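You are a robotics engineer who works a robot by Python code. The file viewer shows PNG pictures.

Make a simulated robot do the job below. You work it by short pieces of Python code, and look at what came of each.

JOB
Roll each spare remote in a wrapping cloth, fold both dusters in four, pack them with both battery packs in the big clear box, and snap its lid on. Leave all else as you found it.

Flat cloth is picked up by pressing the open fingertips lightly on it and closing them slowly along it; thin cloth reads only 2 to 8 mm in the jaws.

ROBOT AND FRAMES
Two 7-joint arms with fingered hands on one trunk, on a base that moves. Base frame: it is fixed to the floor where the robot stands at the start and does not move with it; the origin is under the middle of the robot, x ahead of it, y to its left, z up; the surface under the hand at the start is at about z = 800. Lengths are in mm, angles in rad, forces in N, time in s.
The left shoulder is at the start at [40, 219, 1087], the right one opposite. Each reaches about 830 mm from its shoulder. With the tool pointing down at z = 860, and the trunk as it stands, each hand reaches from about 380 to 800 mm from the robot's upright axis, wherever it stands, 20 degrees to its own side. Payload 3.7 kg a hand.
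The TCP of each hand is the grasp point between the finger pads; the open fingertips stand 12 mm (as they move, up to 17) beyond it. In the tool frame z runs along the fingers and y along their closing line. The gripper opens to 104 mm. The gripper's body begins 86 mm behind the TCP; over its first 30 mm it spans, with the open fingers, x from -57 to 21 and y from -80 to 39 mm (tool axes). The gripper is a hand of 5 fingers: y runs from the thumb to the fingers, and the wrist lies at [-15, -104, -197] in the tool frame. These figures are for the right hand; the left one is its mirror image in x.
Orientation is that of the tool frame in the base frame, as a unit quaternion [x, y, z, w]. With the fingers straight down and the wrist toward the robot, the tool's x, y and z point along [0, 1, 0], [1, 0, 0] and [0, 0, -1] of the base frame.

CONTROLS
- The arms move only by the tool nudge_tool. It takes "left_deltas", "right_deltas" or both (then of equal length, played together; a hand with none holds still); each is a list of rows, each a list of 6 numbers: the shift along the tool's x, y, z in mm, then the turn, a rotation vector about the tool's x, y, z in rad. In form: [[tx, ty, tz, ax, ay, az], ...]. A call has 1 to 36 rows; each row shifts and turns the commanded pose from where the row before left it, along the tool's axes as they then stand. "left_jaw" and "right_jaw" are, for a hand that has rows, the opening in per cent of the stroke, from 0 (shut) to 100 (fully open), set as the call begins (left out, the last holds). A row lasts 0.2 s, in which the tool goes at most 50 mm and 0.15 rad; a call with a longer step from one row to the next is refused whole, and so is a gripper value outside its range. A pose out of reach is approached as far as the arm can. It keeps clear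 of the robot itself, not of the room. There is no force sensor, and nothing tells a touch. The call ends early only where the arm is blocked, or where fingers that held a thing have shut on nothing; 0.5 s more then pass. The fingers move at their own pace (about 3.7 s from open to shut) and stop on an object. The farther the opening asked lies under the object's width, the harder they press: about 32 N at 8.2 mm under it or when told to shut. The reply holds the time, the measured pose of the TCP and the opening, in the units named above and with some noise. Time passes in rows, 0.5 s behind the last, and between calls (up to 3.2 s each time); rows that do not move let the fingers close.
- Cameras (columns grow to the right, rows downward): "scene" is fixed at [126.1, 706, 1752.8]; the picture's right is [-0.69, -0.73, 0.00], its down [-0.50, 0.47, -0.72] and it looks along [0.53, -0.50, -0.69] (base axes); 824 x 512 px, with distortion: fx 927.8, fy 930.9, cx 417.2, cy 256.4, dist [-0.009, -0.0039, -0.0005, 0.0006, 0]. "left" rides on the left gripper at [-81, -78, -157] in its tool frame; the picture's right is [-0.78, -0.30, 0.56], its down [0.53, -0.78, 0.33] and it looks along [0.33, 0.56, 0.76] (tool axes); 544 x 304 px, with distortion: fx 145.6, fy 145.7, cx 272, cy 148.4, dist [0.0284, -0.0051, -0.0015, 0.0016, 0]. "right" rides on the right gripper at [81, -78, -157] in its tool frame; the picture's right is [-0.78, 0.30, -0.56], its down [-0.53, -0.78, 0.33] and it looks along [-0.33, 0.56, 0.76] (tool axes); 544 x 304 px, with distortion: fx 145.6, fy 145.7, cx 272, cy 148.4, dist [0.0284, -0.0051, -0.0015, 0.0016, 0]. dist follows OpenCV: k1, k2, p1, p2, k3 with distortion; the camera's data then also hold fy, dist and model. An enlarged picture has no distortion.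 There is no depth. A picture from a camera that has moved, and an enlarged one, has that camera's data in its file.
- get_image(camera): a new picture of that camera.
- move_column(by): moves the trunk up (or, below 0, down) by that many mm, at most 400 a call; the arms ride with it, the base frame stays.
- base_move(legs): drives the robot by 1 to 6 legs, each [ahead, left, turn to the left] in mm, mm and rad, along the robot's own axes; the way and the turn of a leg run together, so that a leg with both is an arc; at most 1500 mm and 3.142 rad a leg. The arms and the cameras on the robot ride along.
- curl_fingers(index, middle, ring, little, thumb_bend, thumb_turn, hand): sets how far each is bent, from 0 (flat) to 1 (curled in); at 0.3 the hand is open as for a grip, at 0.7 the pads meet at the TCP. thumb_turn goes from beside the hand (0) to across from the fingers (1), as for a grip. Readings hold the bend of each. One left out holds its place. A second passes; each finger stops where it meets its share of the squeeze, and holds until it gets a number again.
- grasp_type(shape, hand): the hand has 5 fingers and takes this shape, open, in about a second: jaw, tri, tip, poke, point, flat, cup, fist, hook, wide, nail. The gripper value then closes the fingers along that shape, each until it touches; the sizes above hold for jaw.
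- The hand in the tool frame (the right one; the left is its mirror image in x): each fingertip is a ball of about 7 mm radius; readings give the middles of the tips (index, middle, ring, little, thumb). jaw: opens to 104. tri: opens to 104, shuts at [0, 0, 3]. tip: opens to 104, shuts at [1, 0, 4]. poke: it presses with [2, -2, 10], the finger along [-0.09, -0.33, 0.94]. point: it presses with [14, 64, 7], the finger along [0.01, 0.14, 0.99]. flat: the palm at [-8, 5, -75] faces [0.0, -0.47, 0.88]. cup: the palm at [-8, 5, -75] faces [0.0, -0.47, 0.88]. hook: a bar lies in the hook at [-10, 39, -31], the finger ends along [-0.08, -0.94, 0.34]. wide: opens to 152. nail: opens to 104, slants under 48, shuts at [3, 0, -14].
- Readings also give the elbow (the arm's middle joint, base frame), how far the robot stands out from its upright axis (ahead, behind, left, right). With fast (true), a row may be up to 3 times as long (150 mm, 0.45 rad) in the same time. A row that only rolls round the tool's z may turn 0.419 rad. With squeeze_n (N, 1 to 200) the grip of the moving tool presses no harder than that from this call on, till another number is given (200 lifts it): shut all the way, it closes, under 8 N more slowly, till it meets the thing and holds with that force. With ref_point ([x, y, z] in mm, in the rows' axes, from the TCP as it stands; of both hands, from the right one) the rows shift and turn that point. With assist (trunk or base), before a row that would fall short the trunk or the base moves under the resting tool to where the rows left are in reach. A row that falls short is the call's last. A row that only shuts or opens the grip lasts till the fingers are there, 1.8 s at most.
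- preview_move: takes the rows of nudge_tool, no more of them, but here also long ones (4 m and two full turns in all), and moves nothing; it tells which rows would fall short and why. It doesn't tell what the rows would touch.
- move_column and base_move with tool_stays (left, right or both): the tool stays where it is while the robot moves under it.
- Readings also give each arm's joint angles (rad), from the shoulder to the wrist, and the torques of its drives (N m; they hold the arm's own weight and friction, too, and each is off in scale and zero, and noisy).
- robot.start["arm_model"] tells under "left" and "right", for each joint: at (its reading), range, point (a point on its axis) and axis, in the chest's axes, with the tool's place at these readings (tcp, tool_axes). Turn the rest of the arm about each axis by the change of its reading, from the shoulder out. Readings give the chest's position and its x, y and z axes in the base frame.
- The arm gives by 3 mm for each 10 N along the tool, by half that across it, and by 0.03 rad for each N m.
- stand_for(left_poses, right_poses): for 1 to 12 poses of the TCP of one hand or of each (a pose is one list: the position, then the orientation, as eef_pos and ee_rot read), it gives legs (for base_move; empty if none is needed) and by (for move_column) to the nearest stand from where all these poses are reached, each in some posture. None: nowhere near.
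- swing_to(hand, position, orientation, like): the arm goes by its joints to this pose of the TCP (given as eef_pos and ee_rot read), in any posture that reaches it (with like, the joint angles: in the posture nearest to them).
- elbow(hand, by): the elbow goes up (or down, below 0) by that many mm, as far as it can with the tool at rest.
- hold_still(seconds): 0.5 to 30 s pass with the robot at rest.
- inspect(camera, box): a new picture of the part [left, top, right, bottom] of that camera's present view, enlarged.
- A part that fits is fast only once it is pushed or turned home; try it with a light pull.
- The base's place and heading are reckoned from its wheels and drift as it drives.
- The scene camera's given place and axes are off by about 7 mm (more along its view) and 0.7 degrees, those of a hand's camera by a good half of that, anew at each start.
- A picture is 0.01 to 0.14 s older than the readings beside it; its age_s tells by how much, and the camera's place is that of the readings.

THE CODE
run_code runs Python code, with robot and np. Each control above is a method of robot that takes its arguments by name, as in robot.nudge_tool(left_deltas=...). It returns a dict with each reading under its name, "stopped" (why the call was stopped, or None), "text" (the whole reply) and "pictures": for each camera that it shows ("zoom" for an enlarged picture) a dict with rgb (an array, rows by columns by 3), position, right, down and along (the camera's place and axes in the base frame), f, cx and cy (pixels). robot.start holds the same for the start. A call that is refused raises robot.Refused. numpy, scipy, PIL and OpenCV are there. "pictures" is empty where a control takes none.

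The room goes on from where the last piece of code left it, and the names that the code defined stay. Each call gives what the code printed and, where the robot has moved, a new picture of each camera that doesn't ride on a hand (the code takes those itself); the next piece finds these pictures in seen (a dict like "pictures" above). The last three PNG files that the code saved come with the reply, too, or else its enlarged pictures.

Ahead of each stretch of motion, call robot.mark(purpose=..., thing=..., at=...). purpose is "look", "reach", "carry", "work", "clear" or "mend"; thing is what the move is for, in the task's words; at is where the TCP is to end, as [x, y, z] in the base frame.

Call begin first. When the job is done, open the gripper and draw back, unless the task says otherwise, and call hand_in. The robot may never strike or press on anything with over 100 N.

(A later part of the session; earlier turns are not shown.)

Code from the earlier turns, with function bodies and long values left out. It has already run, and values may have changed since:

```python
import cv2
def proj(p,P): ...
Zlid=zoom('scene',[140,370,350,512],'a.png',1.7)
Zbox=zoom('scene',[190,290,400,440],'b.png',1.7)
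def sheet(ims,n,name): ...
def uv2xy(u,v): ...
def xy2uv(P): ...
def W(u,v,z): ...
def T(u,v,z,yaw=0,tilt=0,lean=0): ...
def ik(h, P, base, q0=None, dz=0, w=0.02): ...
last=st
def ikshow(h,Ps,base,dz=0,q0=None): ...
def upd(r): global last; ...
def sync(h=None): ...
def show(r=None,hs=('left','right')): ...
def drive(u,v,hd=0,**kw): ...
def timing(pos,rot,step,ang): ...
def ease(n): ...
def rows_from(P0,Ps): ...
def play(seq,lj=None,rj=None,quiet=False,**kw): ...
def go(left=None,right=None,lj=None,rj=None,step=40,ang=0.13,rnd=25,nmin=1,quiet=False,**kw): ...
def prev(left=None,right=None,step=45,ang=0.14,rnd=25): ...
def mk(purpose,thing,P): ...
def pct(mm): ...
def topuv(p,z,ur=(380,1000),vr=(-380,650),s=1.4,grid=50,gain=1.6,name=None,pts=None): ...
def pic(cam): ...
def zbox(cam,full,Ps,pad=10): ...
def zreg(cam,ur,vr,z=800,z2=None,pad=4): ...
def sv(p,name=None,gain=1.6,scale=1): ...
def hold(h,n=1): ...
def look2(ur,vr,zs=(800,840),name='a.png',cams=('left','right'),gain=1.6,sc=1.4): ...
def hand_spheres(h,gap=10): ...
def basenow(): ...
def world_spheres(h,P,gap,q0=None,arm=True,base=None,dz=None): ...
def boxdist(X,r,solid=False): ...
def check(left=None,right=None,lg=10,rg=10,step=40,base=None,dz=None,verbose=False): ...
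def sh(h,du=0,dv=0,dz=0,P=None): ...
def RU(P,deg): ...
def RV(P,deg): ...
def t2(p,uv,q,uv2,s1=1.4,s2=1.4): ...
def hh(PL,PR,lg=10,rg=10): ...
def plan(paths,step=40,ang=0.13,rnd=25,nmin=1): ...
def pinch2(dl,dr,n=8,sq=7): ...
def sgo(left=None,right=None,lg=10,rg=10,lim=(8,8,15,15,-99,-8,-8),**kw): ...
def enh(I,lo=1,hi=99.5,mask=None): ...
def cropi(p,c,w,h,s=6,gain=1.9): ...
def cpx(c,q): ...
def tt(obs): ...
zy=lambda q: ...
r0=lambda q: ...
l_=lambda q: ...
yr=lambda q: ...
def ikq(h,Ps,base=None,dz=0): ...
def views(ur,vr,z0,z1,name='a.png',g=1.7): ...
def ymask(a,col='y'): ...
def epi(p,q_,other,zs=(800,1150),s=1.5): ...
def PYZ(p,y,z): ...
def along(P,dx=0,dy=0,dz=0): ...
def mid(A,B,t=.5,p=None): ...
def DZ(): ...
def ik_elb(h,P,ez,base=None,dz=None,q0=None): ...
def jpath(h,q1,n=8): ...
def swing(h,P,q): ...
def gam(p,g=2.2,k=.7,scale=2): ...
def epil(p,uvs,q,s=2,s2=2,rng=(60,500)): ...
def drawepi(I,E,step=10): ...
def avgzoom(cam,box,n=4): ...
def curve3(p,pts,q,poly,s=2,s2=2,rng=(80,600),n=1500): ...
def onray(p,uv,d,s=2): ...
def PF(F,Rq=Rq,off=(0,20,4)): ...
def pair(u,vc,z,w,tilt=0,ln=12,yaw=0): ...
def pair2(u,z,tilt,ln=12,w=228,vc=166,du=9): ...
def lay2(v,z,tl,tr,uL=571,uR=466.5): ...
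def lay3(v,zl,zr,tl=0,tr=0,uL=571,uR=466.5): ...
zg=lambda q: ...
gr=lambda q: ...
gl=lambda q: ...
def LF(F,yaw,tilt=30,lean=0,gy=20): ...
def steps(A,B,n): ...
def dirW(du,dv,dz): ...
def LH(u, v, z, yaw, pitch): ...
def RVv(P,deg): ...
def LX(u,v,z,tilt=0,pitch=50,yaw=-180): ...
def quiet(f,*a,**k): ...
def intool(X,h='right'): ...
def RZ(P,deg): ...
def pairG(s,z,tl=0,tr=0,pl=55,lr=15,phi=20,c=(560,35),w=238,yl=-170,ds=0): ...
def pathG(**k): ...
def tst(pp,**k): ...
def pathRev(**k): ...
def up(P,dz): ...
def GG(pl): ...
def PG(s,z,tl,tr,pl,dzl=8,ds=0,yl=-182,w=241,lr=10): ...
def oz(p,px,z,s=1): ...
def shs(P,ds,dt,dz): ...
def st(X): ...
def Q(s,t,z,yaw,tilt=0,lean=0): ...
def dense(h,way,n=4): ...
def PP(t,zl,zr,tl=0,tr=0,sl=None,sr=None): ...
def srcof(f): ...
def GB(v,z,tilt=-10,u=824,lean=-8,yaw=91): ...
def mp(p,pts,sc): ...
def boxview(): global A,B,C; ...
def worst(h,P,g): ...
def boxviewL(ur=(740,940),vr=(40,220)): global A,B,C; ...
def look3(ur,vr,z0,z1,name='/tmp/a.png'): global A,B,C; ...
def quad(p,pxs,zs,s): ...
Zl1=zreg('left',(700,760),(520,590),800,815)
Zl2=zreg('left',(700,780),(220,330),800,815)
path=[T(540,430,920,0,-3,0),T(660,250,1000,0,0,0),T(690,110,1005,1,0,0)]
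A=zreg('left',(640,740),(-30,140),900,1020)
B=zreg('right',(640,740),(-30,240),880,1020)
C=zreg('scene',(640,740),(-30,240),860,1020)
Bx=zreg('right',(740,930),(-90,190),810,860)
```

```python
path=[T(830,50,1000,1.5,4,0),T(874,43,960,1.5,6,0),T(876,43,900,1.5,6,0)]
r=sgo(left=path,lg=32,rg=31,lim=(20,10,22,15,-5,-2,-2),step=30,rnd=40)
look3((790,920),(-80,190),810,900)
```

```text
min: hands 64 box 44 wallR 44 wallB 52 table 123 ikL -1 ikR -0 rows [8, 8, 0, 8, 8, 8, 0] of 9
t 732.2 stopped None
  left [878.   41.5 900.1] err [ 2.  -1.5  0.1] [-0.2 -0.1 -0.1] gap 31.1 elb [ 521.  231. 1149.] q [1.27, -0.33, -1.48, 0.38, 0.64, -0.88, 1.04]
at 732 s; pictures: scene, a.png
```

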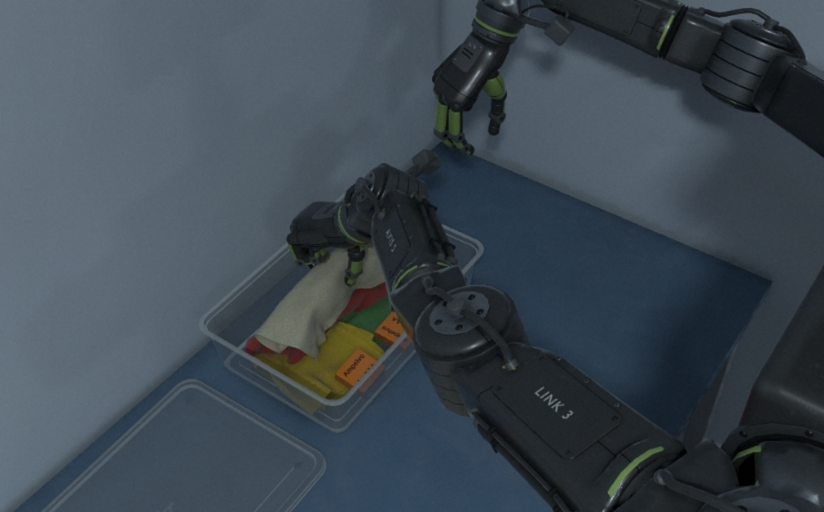

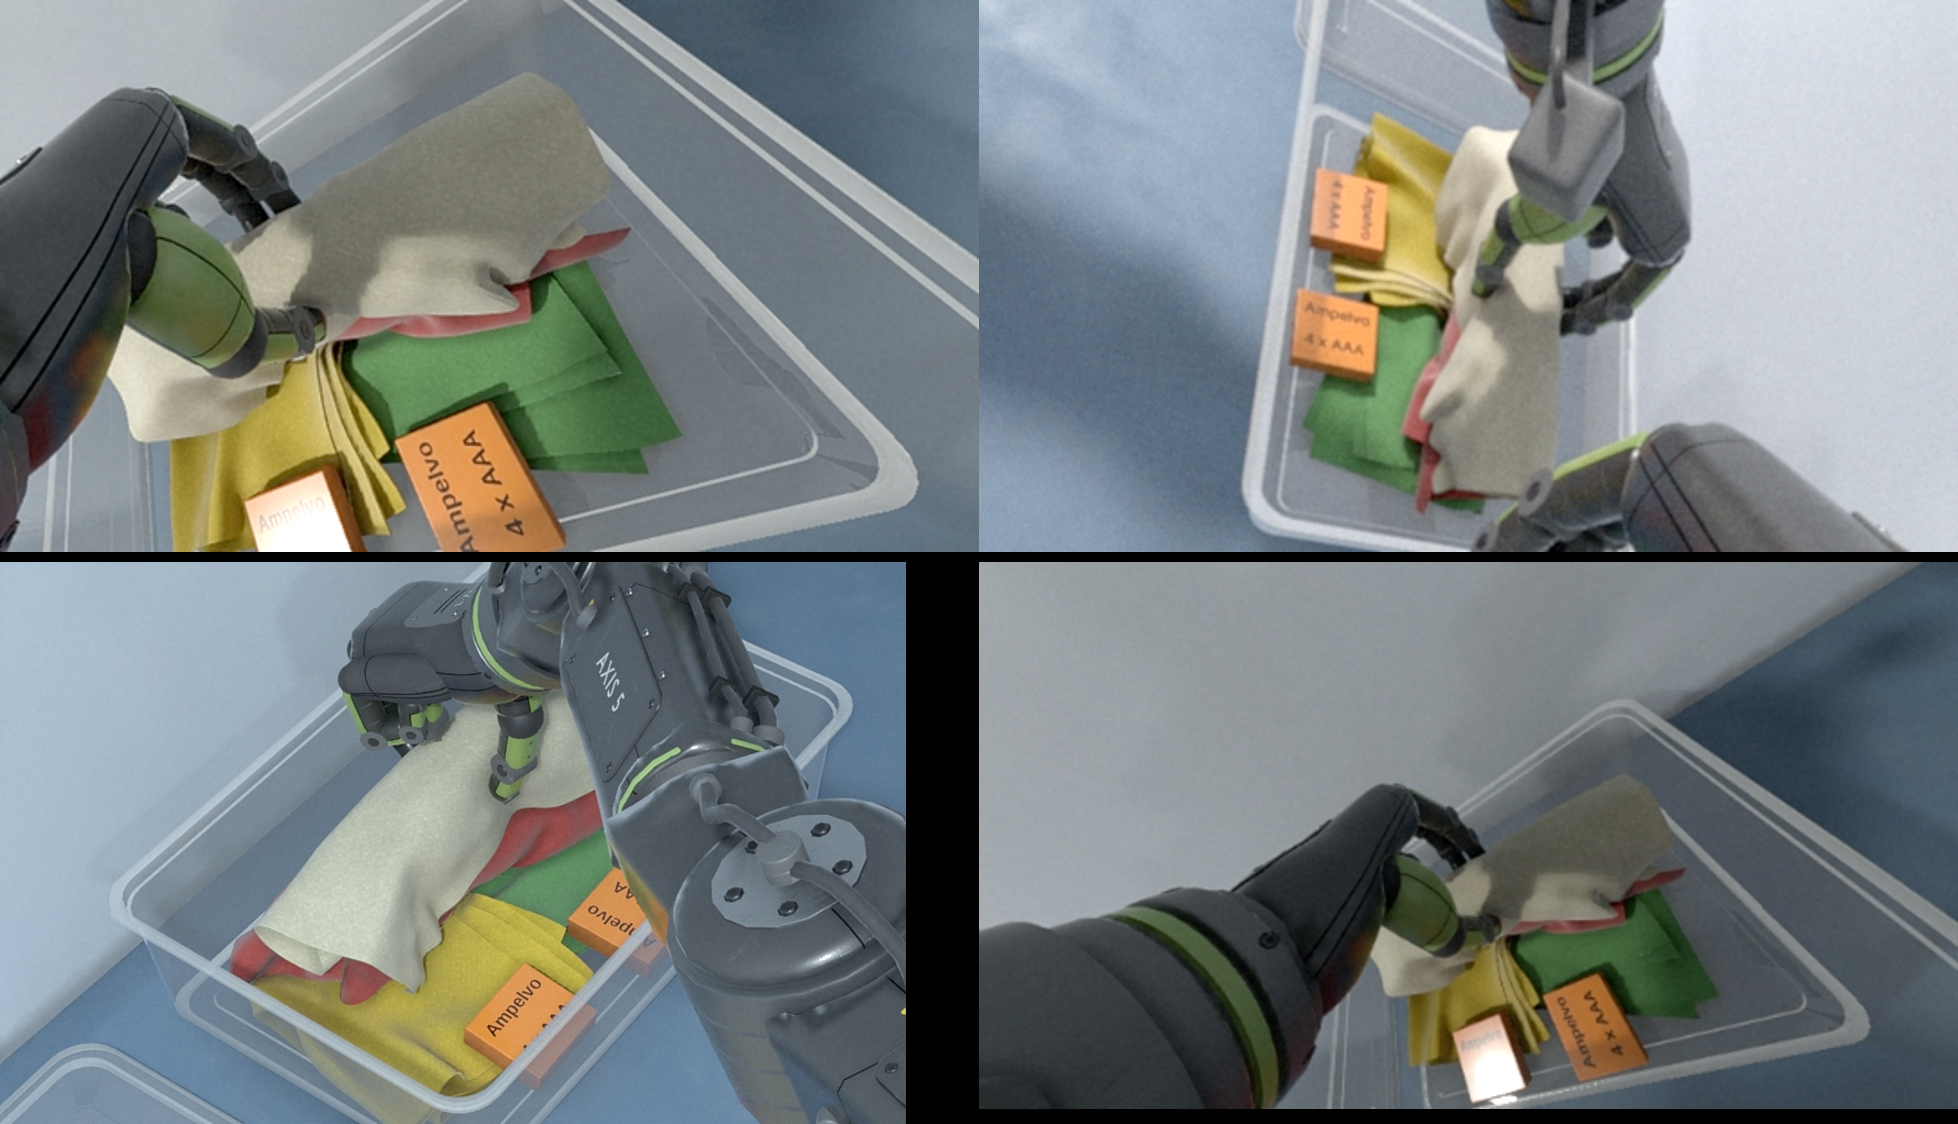

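```python
path=[T(846,43,878,1.5,3,0),T(829,43,858,1.5,1,0),T(826,43,846,1.5,0,0)]
r=sgo(left=path,lg=32,rg=31,lim=(20,10,22,15,-5,-2,-2),step=14,rnd=15)
print(last['left_fingertips'],last['left_finger_gap'])
look3((770,900),(-80,190),810,870)
```

```text
min: hands 70 box 45 wallR 44 wallB 80 table 73 ikL -0 ikR -0 rows [0, 1, 0, 0, 1, 0, 0] of 2
t 734.8 stopped None
  left [826.2  42.4 846.9] err [ 0.2 -0.6  0.9] [ 0.1 -0.2 -0.3] gap 31.1 elb [ 523.  264. 1119.] q [1.19, -0.22, -1.53, 0.63, 0.65, -1.0, 1.16]
[[-8.5, 17.7, 4.1], [9.6, 18.1, 4.1], [24.5, -3.6, -64.4], [37.1, -5.6, -70.1], [1.3, -33.8, 2.6]] 31.1
at 736 s; pictures: scene, a.png
```

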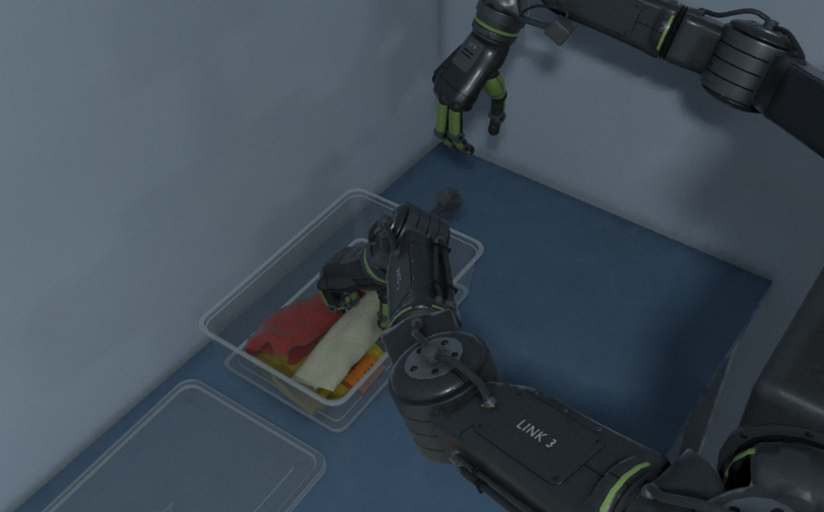

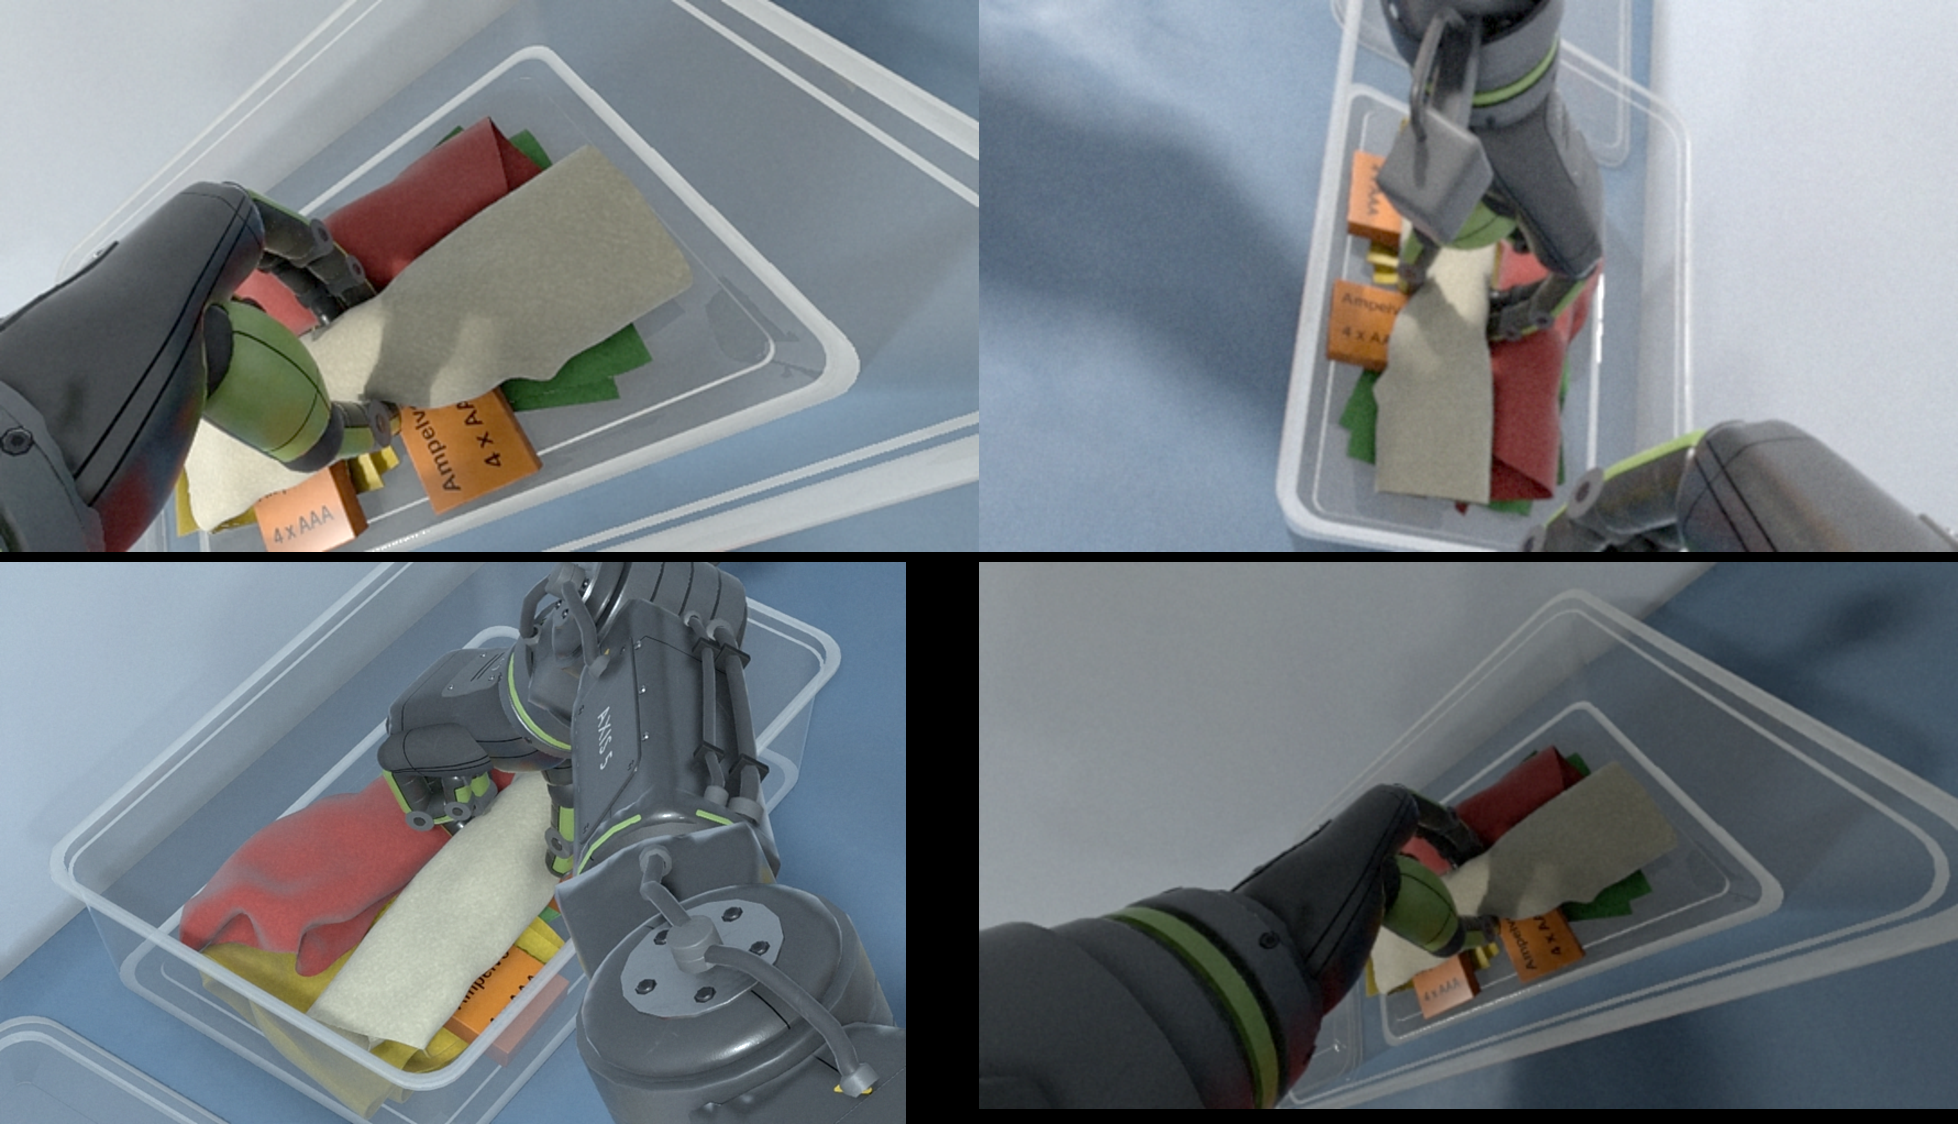

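```python
r=go(left=[T(826,43,841,1.5,0,0)],step=6)
mk('clear','black remote rolled in the beige cloth',T(815,120,960))
r=play({'left':[T(824,43,841,1.5),T(821,43,841,1.5),T(820,43,841,1.5),T(820,43,842,1.5)]},lj=pct(54))
print(last['left_fingertips'],last['left_finger_gap'])
assert last['left_finger_gap']>48
r=sgo(left=[T(820,43,925,1.5),T(800,200,975,0)],lg=54,rg=31,lim=(20,10,22,15,-5,-2,-2),step=30,rnd=35)
A=zreg('left',(740,930),(-90,190),810,870)
B=zreg('right',(740,930),(-90,190),810,870)
C=zreg('scene',(740,930),(-90,190),810,870)
sheet([gam(A,1.8,0.7,1.8),gam(B,1.8,0.7,1.8),gam(C,1.6,.8,1.1),gam(pic('left'),1.6,.8,1.8)],2,'/tmp/a.png')
```

```text
t 736.2 stopped None
  left [826.7  42.2 842.9] err [ 0.7 -0.8  1.9] [ 0.1 -0.1 -0.3] gap 31.1 elb [ 521.  261. 1118.] q [1.18, -0.23, -1.53, 0.6, 0.64, -0.98, 1.15]
t 737.8 stopped None
  left [820.6  42.3 842.9] err [ 0.6 -0.7  0.9] [ 0.1 -0.2 -0.3] gap 54.8 elb [ 523.  269. 1116.] q [1.18, -0.2, -1.54, 0.68, 0.63, -1.01, 1.18]
[[-9.3, 33.4, 3.9], [9.0, 35.9, 4.7], [24.9, -6.9, -56.3], [35.7, -7.5, -62.7], [-0.3, -34.8, 3.4]] 54.8
min: hands 79 box 36 wallR 44 wallB 99 table 88 ikL -0 ikR -0 rows [1, 0, 0, 0, 0, 3, 0] of 8
t 740.8 stopped None
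  left [799.4 199.8 975.5] err [-0.6 -0.2  0.5] [-0.1 -0.2 -0.6] gap 54.4 elb [ 531.  462. 1169.] q [1.35, 0.41, -1.43, 1.5, 0.78, -1.3, 1.15]
at 741 s; pictures: scene, a.png
```

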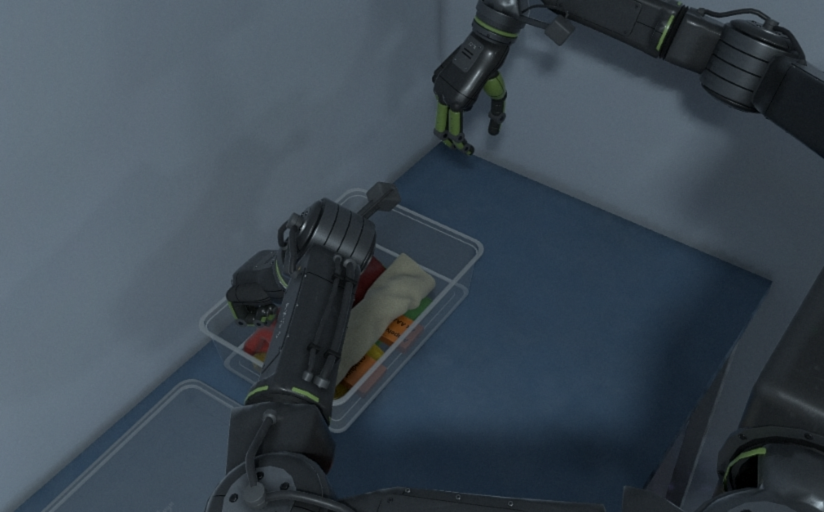

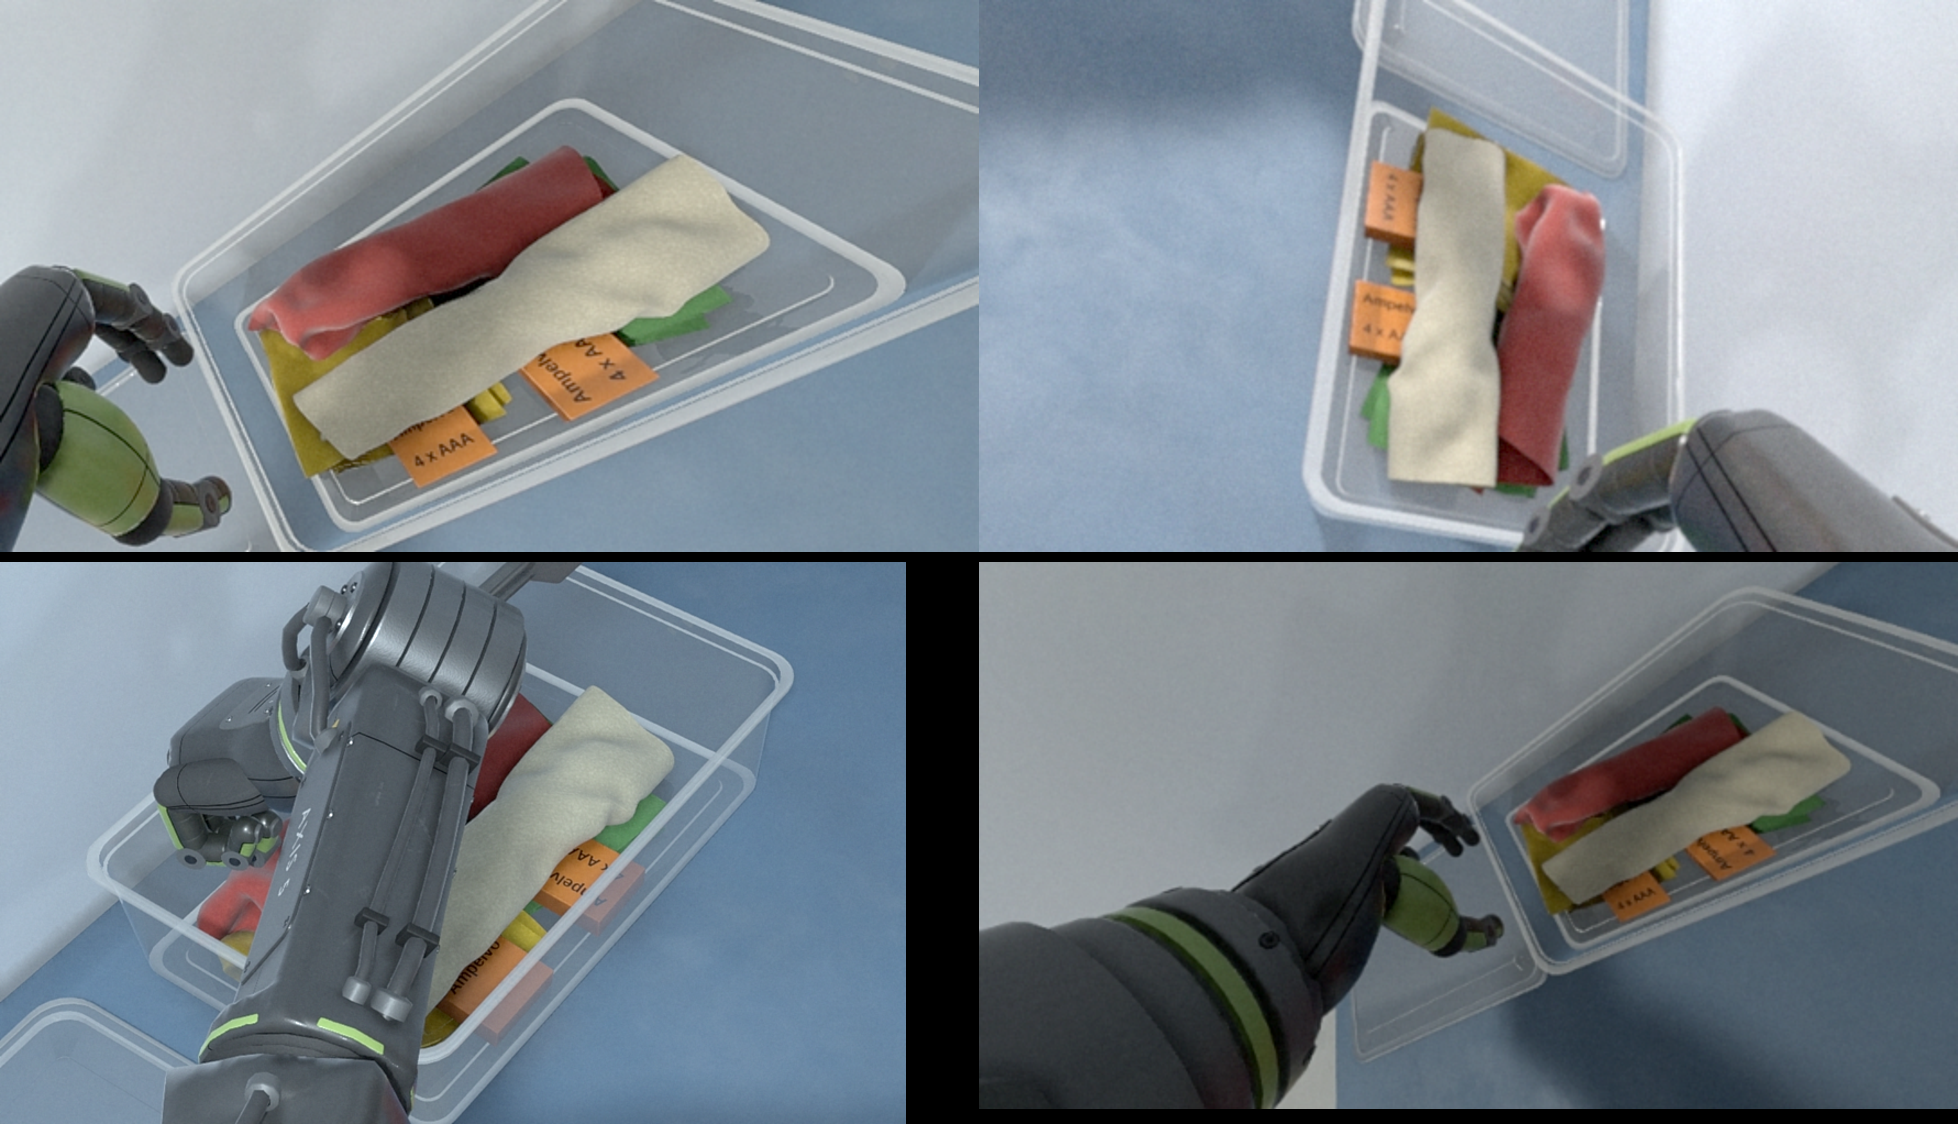

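```python
for nm,a,b in [('beige R far',(682,155),(1497-979,487)),('beige R near',(769,243),(1390-979,482)),('beige L far',(294,396),(1503-979,146)),('beige L near',(346,458),(1427-979,130)),('red R top',(570,147),(1556-979,482)),('red L',(252,327),(1600-979,197))]:
    print(nm,t2(A,a,B,b,1.8,1.8))
print(type(Zlid), type(Zbox))
try:
    print([ (k,type(v)) for k,v in Zlid.items()][:12])
except Exception as e: print(e, len(Zlid))
Z1=zreg('left',(705,750),(225,275),800,812)
Z2=zreg('right',(900,955),(225,290),800,812)
Z3=zreg('scene',(900,955),(225,290),800,812)
Z4=zreg('scene',(705,760),(225,290),800,812)
sheet([gam(Z1,1.8,0.7,1.8),gam(Z2,1.5,0.8,1.8),gam(Z3,2,.8,1.1),gam(Z4,2,.8,1.1)],2,'/tmp/a.png')
```

```text
beige R far (array([852., -73., 835.]), np.float64(2.1))
beige R near (array([795., -77., 806.]), np.float64(0.8))
beige L far (array([834., 176., 836.]), np.float64(1.5))
beige L near (array([782., 166., 828.]), np.float64(2.3))
red R top (array([902., -56., 821.]), np.float64(2.9))
red L (array([917., 184., 825.]), np.float64(5.5))
<class 'dict'> <class 'dict'>
[('position', <class 'numpy.ndarray'>), ('right', <class 'numpy.ndarray'>), ('down', <class 'numpy.ndarray'>), ('along', <class 'numpy.ndarray'>), ('f', <class 'float'>), ('cx', <class 'float'>), ('cy', <class 'float'>), ('age_s', <class 'float'>), ('rgb', <class 'numpy.ndarray'>)]
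at 741 s; pictures: a.png
```

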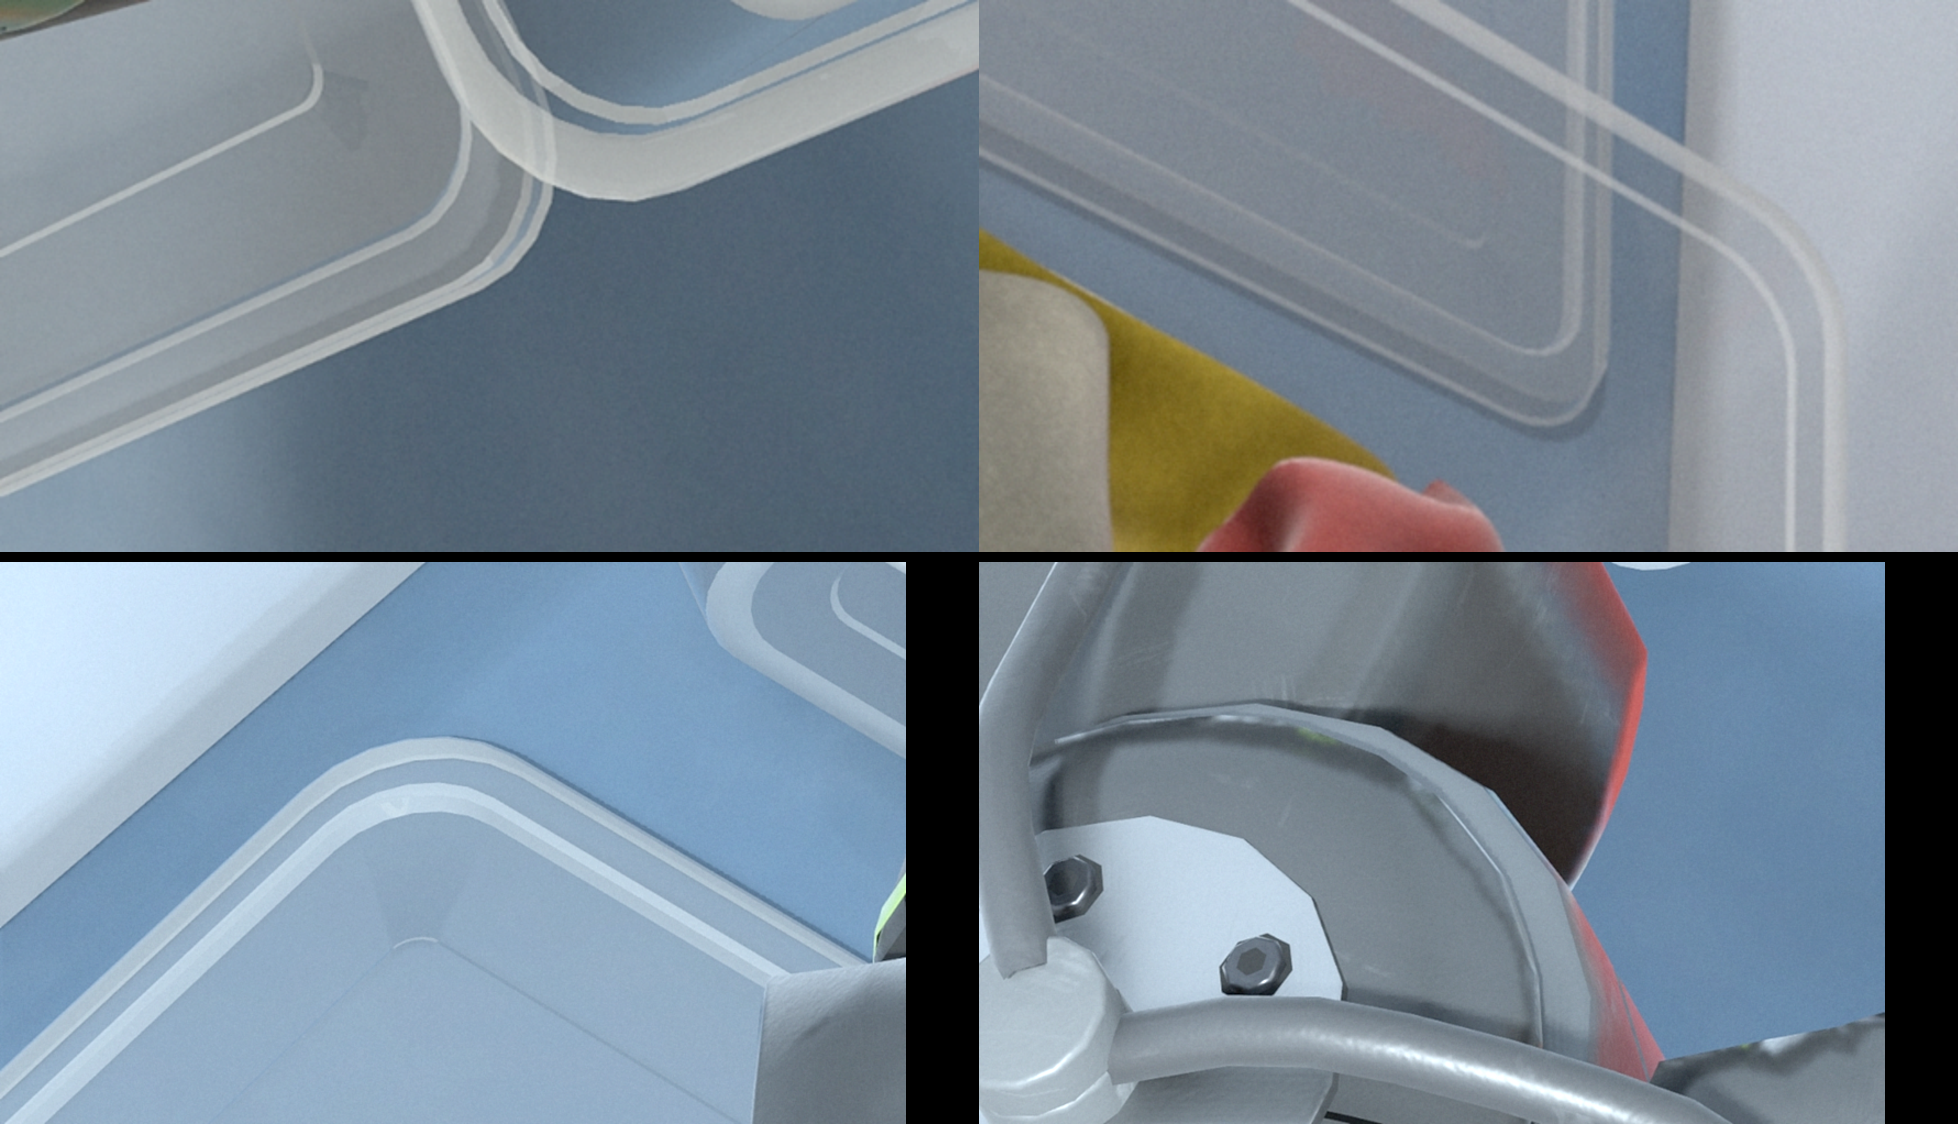

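```python
def prof(p,v0,v1,us,z,slope=-np.tan(np.radians(2.0))):
    vs=np.linspace(v0,v1,40); out=[]
    U,V=np.meshgrid(us,vs,indexing='ij'); U=U+slope*(V-400)
    X,Y=uv2xy(U,V); px=proj(p,np.c_[X.ravel(),Y.ravel(),np.full(X.size,z)]).astype(np.float32)
    im=cv2.remap(np.asarray(p['rgb']).astype(np.float32),px[:,0].reshape(X.shape),px[:,1].reshape(X.shape),cv2.INTER_CUBIC)
    return im
ims=[]
for p,(v0,v1) in [(Zl1,(490,535)),(Zl2,(275,320)),(Z1,(270,300))]:
    print('cam',xy2uv(p['position']).round(0))
    I=topuv(p,800,(700,770),(v0-10,v0+50),9,grid=10,gain=2.0); ims.append(I)
sheet(ims,3,'/tmp/a.png')
gam(Zlid,2,.8,1.1).save('/tmp/b.png')
```

```text
cam [ 428.  388. 1044.]
cam [ 428.  388. 1044.]
cam [ 723.  118. 1132.]
at 741 s; pictures: a.png, b.png
```

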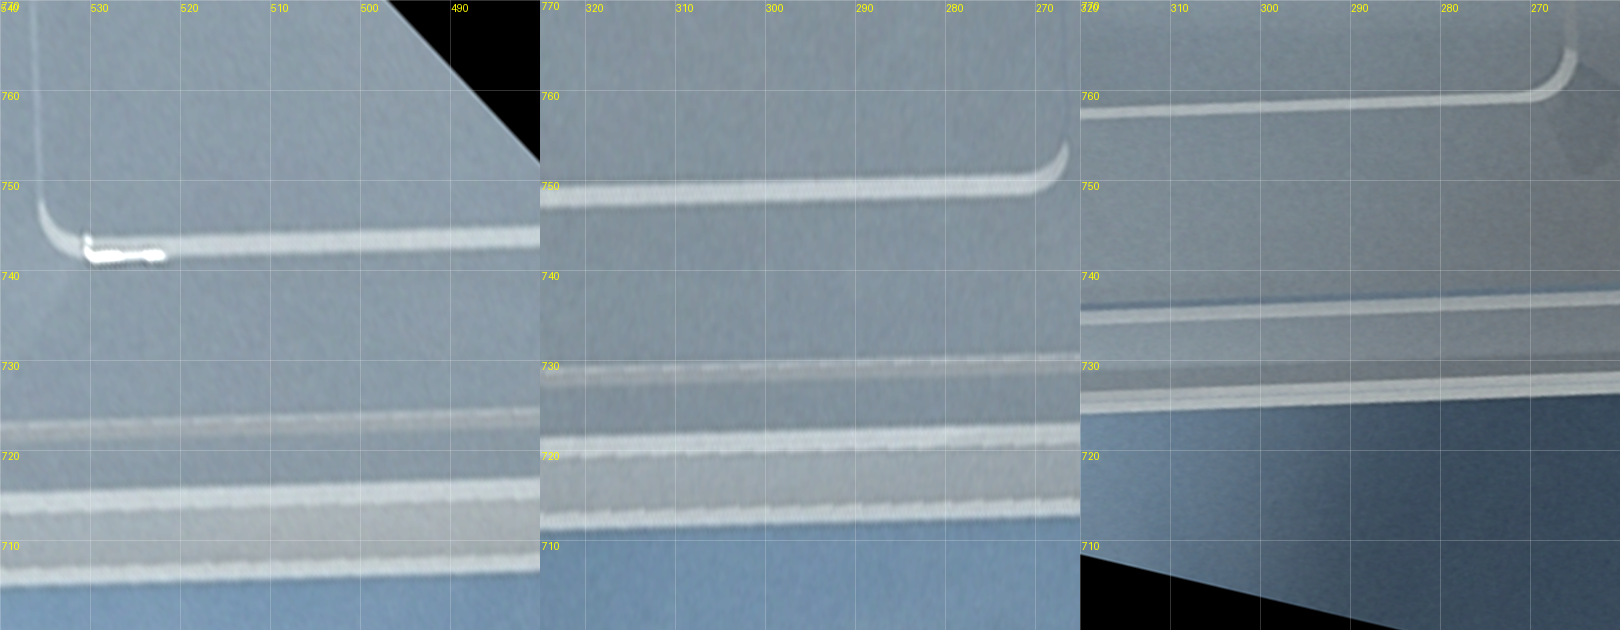

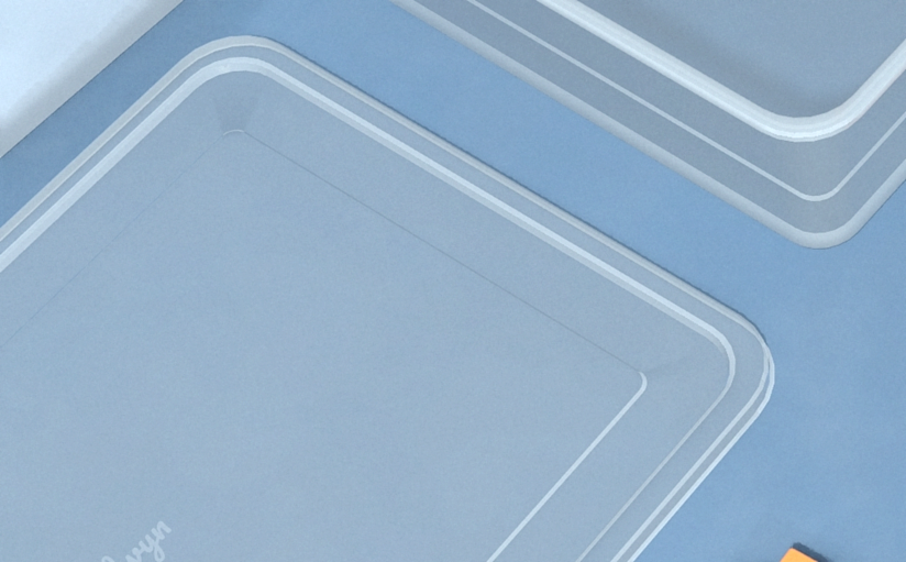

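```python
print(xy2uv(Zlid['position']))
Zn=avgzoom('scene',None,1) if False else None
ims=[topuv(Zlid,809,(700,770),(225,325),7,grid=10,gain=2.0),topuv(Zlid,809,(895,965),(225,325),7,grid=10,gain=2.0),topuv(Z3,809,(895,965),(225,325),7,grid=10,gain=2.0),topuv(Z2,809,(895,965),(225,325),7,grid=10,gain=1.6)]
sheet(ims,2,'/tmp/a.png')
print(xy2uv(Z2['position']))
```

```text
[ 246.77987109  673.37723842 1752.8       ]
[ 698.64293193 -185.84142073 1178.3       ]
at 741 s; pictures: a.png
```

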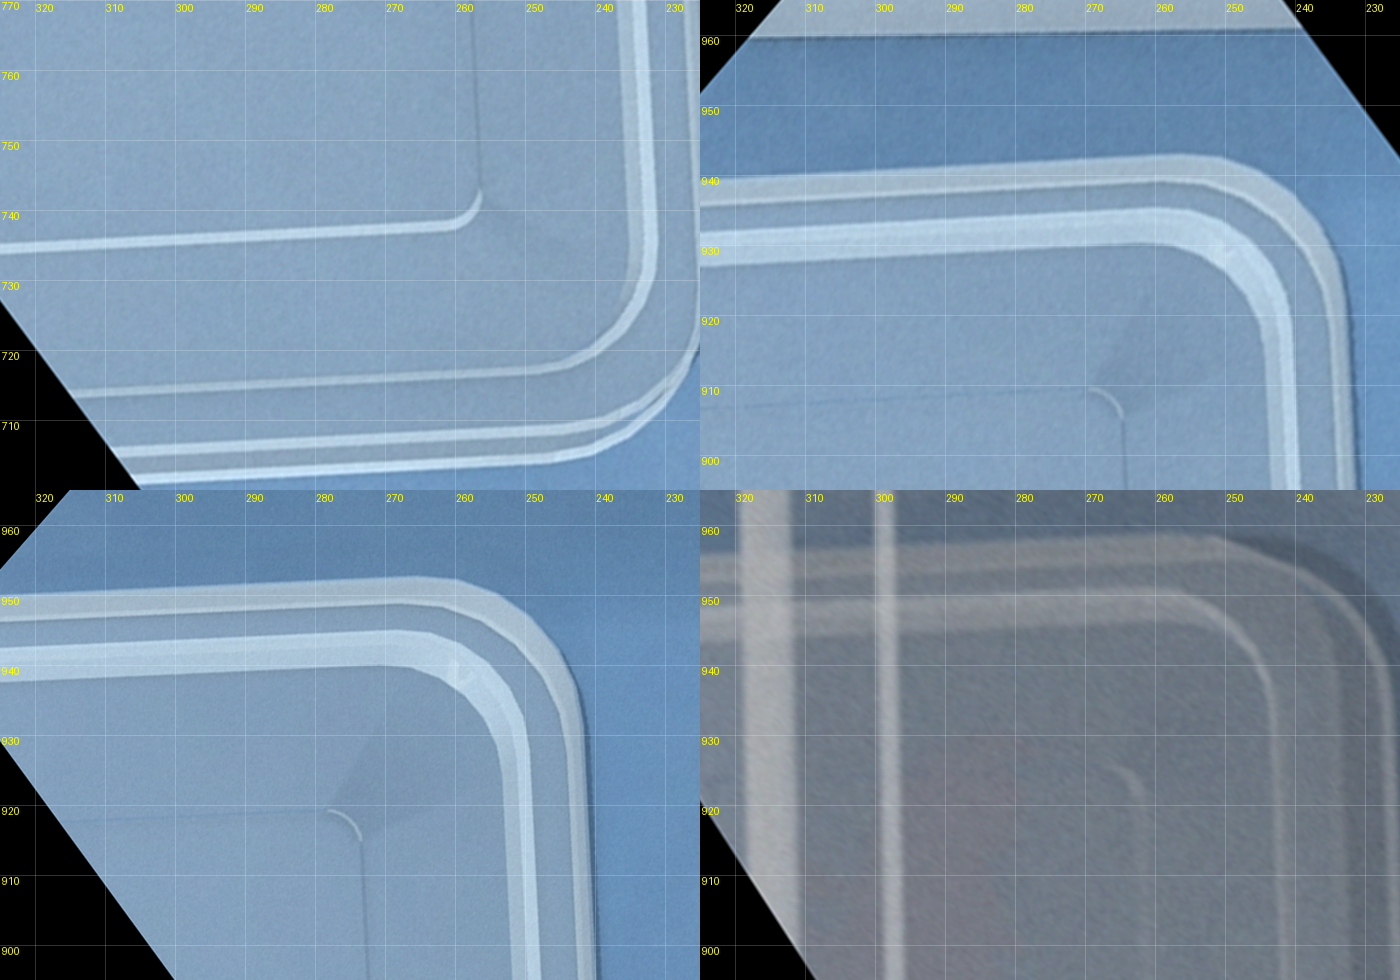

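```python
b=(199,240,0.5)
print(basenow())
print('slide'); ikq('left',[T(800,307,975),T(830,403,870),T(830,403,816),T(592,403,816),T(592,320,816),T(592,500,850),T(592,500,812),T(592,500,900,0,0,-28),T(841,228,900,1.5,0,-28),T(841,228,885,1.5,0,-28)],base=b,dz=DZ())
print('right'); ikq('right',[T(790,-68,1010,68,-12,0),T(650,50,960,30),T(592,145,860),T(592,145,812),T(592,145,900,0,0,28),T(720,10,910,0,0,28),T(841,-126,900,1.5,0,28),T(841,-126,885,1.5,0,28),T(841,-100,900,1.5,0,0)],base=b,dz=DZ())
print(srcof(world_spheres))
```

```text
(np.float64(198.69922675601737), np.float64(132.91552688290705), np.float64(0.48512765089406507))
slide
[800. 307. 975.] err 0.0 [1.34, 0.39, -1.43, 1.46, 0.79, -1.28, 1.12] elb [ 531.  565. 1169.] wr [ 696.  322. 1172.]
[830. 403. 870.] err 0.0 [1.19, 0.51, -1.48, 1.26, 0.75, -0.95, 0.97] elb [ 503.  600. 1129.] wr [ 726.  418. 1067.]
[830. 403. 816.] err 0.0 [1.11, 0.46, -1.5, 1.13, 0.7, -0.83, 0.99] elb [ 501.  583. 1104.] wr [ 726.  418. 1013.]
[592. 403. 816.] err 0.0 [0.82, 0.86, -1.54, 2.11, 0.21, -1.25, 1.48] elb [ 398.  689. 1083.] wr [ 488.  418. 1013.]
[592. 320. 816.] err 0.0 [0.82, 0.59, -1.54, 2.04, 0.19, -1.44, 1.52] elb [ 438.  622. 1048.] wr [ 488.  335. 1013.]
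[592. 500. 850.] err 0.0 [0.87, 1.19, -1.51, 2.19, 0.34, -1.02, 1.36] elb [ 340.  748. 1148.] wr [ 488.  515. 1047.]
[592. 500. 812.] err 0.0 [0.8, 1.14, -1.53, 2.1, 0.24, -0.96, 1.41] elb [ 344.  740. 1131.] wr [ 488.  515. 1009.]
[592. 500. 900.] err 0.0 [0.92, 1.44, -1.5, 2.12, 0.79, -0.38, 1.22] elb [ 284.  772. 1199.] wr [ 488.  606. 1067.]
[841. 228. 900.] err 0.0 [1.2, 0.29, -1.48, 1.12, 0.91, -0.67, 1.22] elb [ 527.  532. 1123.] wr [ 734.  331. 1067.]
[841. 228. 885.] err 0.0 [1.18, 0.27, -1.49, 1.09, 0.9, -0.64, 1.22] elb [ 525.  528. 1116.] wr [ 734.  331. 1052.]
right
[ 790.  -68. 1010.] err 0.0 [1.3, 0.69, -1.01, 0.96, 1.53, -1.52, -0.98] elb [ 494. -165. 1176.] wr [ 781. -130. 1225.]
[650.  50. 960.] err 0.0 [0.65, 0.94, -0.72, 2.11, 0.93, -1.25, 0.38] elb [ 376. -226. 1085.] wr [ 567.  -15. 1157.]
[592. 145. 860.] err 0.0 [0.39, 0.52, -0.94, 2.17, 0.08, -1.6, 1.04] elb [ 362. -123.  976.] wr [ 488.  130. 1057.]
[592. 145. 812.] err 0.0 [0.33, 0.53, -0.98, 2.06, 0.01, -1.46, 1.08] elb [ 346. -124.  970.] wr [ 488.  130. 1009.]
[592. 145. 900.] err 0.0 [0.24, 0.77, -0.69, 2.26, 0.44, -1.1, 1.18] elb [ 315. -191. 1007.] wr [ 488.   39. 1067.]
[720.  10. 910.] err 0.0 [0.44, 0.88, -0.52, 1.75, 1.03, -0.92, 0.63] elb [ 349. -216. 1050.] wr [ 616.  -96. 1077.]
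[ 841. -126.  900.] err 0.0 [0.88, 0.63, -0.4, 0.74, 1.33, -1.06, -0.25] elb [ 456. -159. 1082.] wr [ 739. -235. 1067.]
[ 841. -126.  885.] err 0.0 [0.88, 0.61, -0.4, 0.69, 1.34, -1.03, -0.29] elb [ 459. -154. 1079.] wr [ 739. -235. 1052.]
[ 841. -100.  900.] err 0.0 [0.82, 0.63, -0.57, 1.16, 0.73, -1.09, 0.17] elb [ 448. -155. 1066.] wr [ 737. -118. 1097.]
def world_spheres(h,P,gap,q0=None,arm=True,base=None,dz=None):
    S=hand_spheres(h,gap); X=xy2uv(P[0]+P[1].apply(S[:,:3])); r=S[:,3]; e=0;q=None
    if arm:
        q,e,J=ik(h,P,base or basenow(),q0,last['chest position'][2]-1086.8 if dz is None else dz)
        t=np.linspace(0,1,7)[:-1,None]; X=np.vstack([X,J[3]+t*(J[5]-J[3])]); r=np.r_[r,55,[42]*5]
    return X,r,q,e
at 741 s; pictures: none, as the robot has not moved
```

```python
mk('reach','lid of the big clear box',T(833,403,817))
r=drive(199,240,0.5)
r=sgo(left=[T(825,385,930,1,0,0),T(833,403,850,1.5,0,0)],lg=100,rg=31,lim=(20,10,22,15,-5,-2,-2),lj=pct(96),step=35,rnd=35)
print(last['left_fingertips'])
La=pic('left')
A=zreg('left',(705,960),(225,330),800,812)
B=zreg('right',(705,960),(225,580),800,830)
sheet([gam(A,1.8,0.7,1.8),gam(B,1.8,0.7,1.8),topuv(La,809,(680,990),(200,620),1.75),gam(La,1.6,.8,1.8)],2,'/tmp/a.png')
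```

```text
base [202.1 237.7] 0.37 None
min: hands 253 box 118 wallR 148 wallB 68 table 77 ikL -0 ikR -0 rows [0, 0, 0, 5, 5, 2, 0] of 6
t 744.5 stopped None
  left [833.7 402.8 849.8] err [ 0.7 -0.2 -0.2] [-0.   0.2  0.1] gap 95.8 elb [ 503.  594. 1118.] q [1.15, 0.5, -1.47, 1.23, 0.7, -0.94, 1.0]
[[-9.1, 55.2, 4.0], [9.2, 54.5, 3.7], [24.7, -7.5, -54.9], [36.0, -9.0, -62.2], [-0.4, -56.4, 3.2]]
at 744 s; pictures: scene, a.png
```

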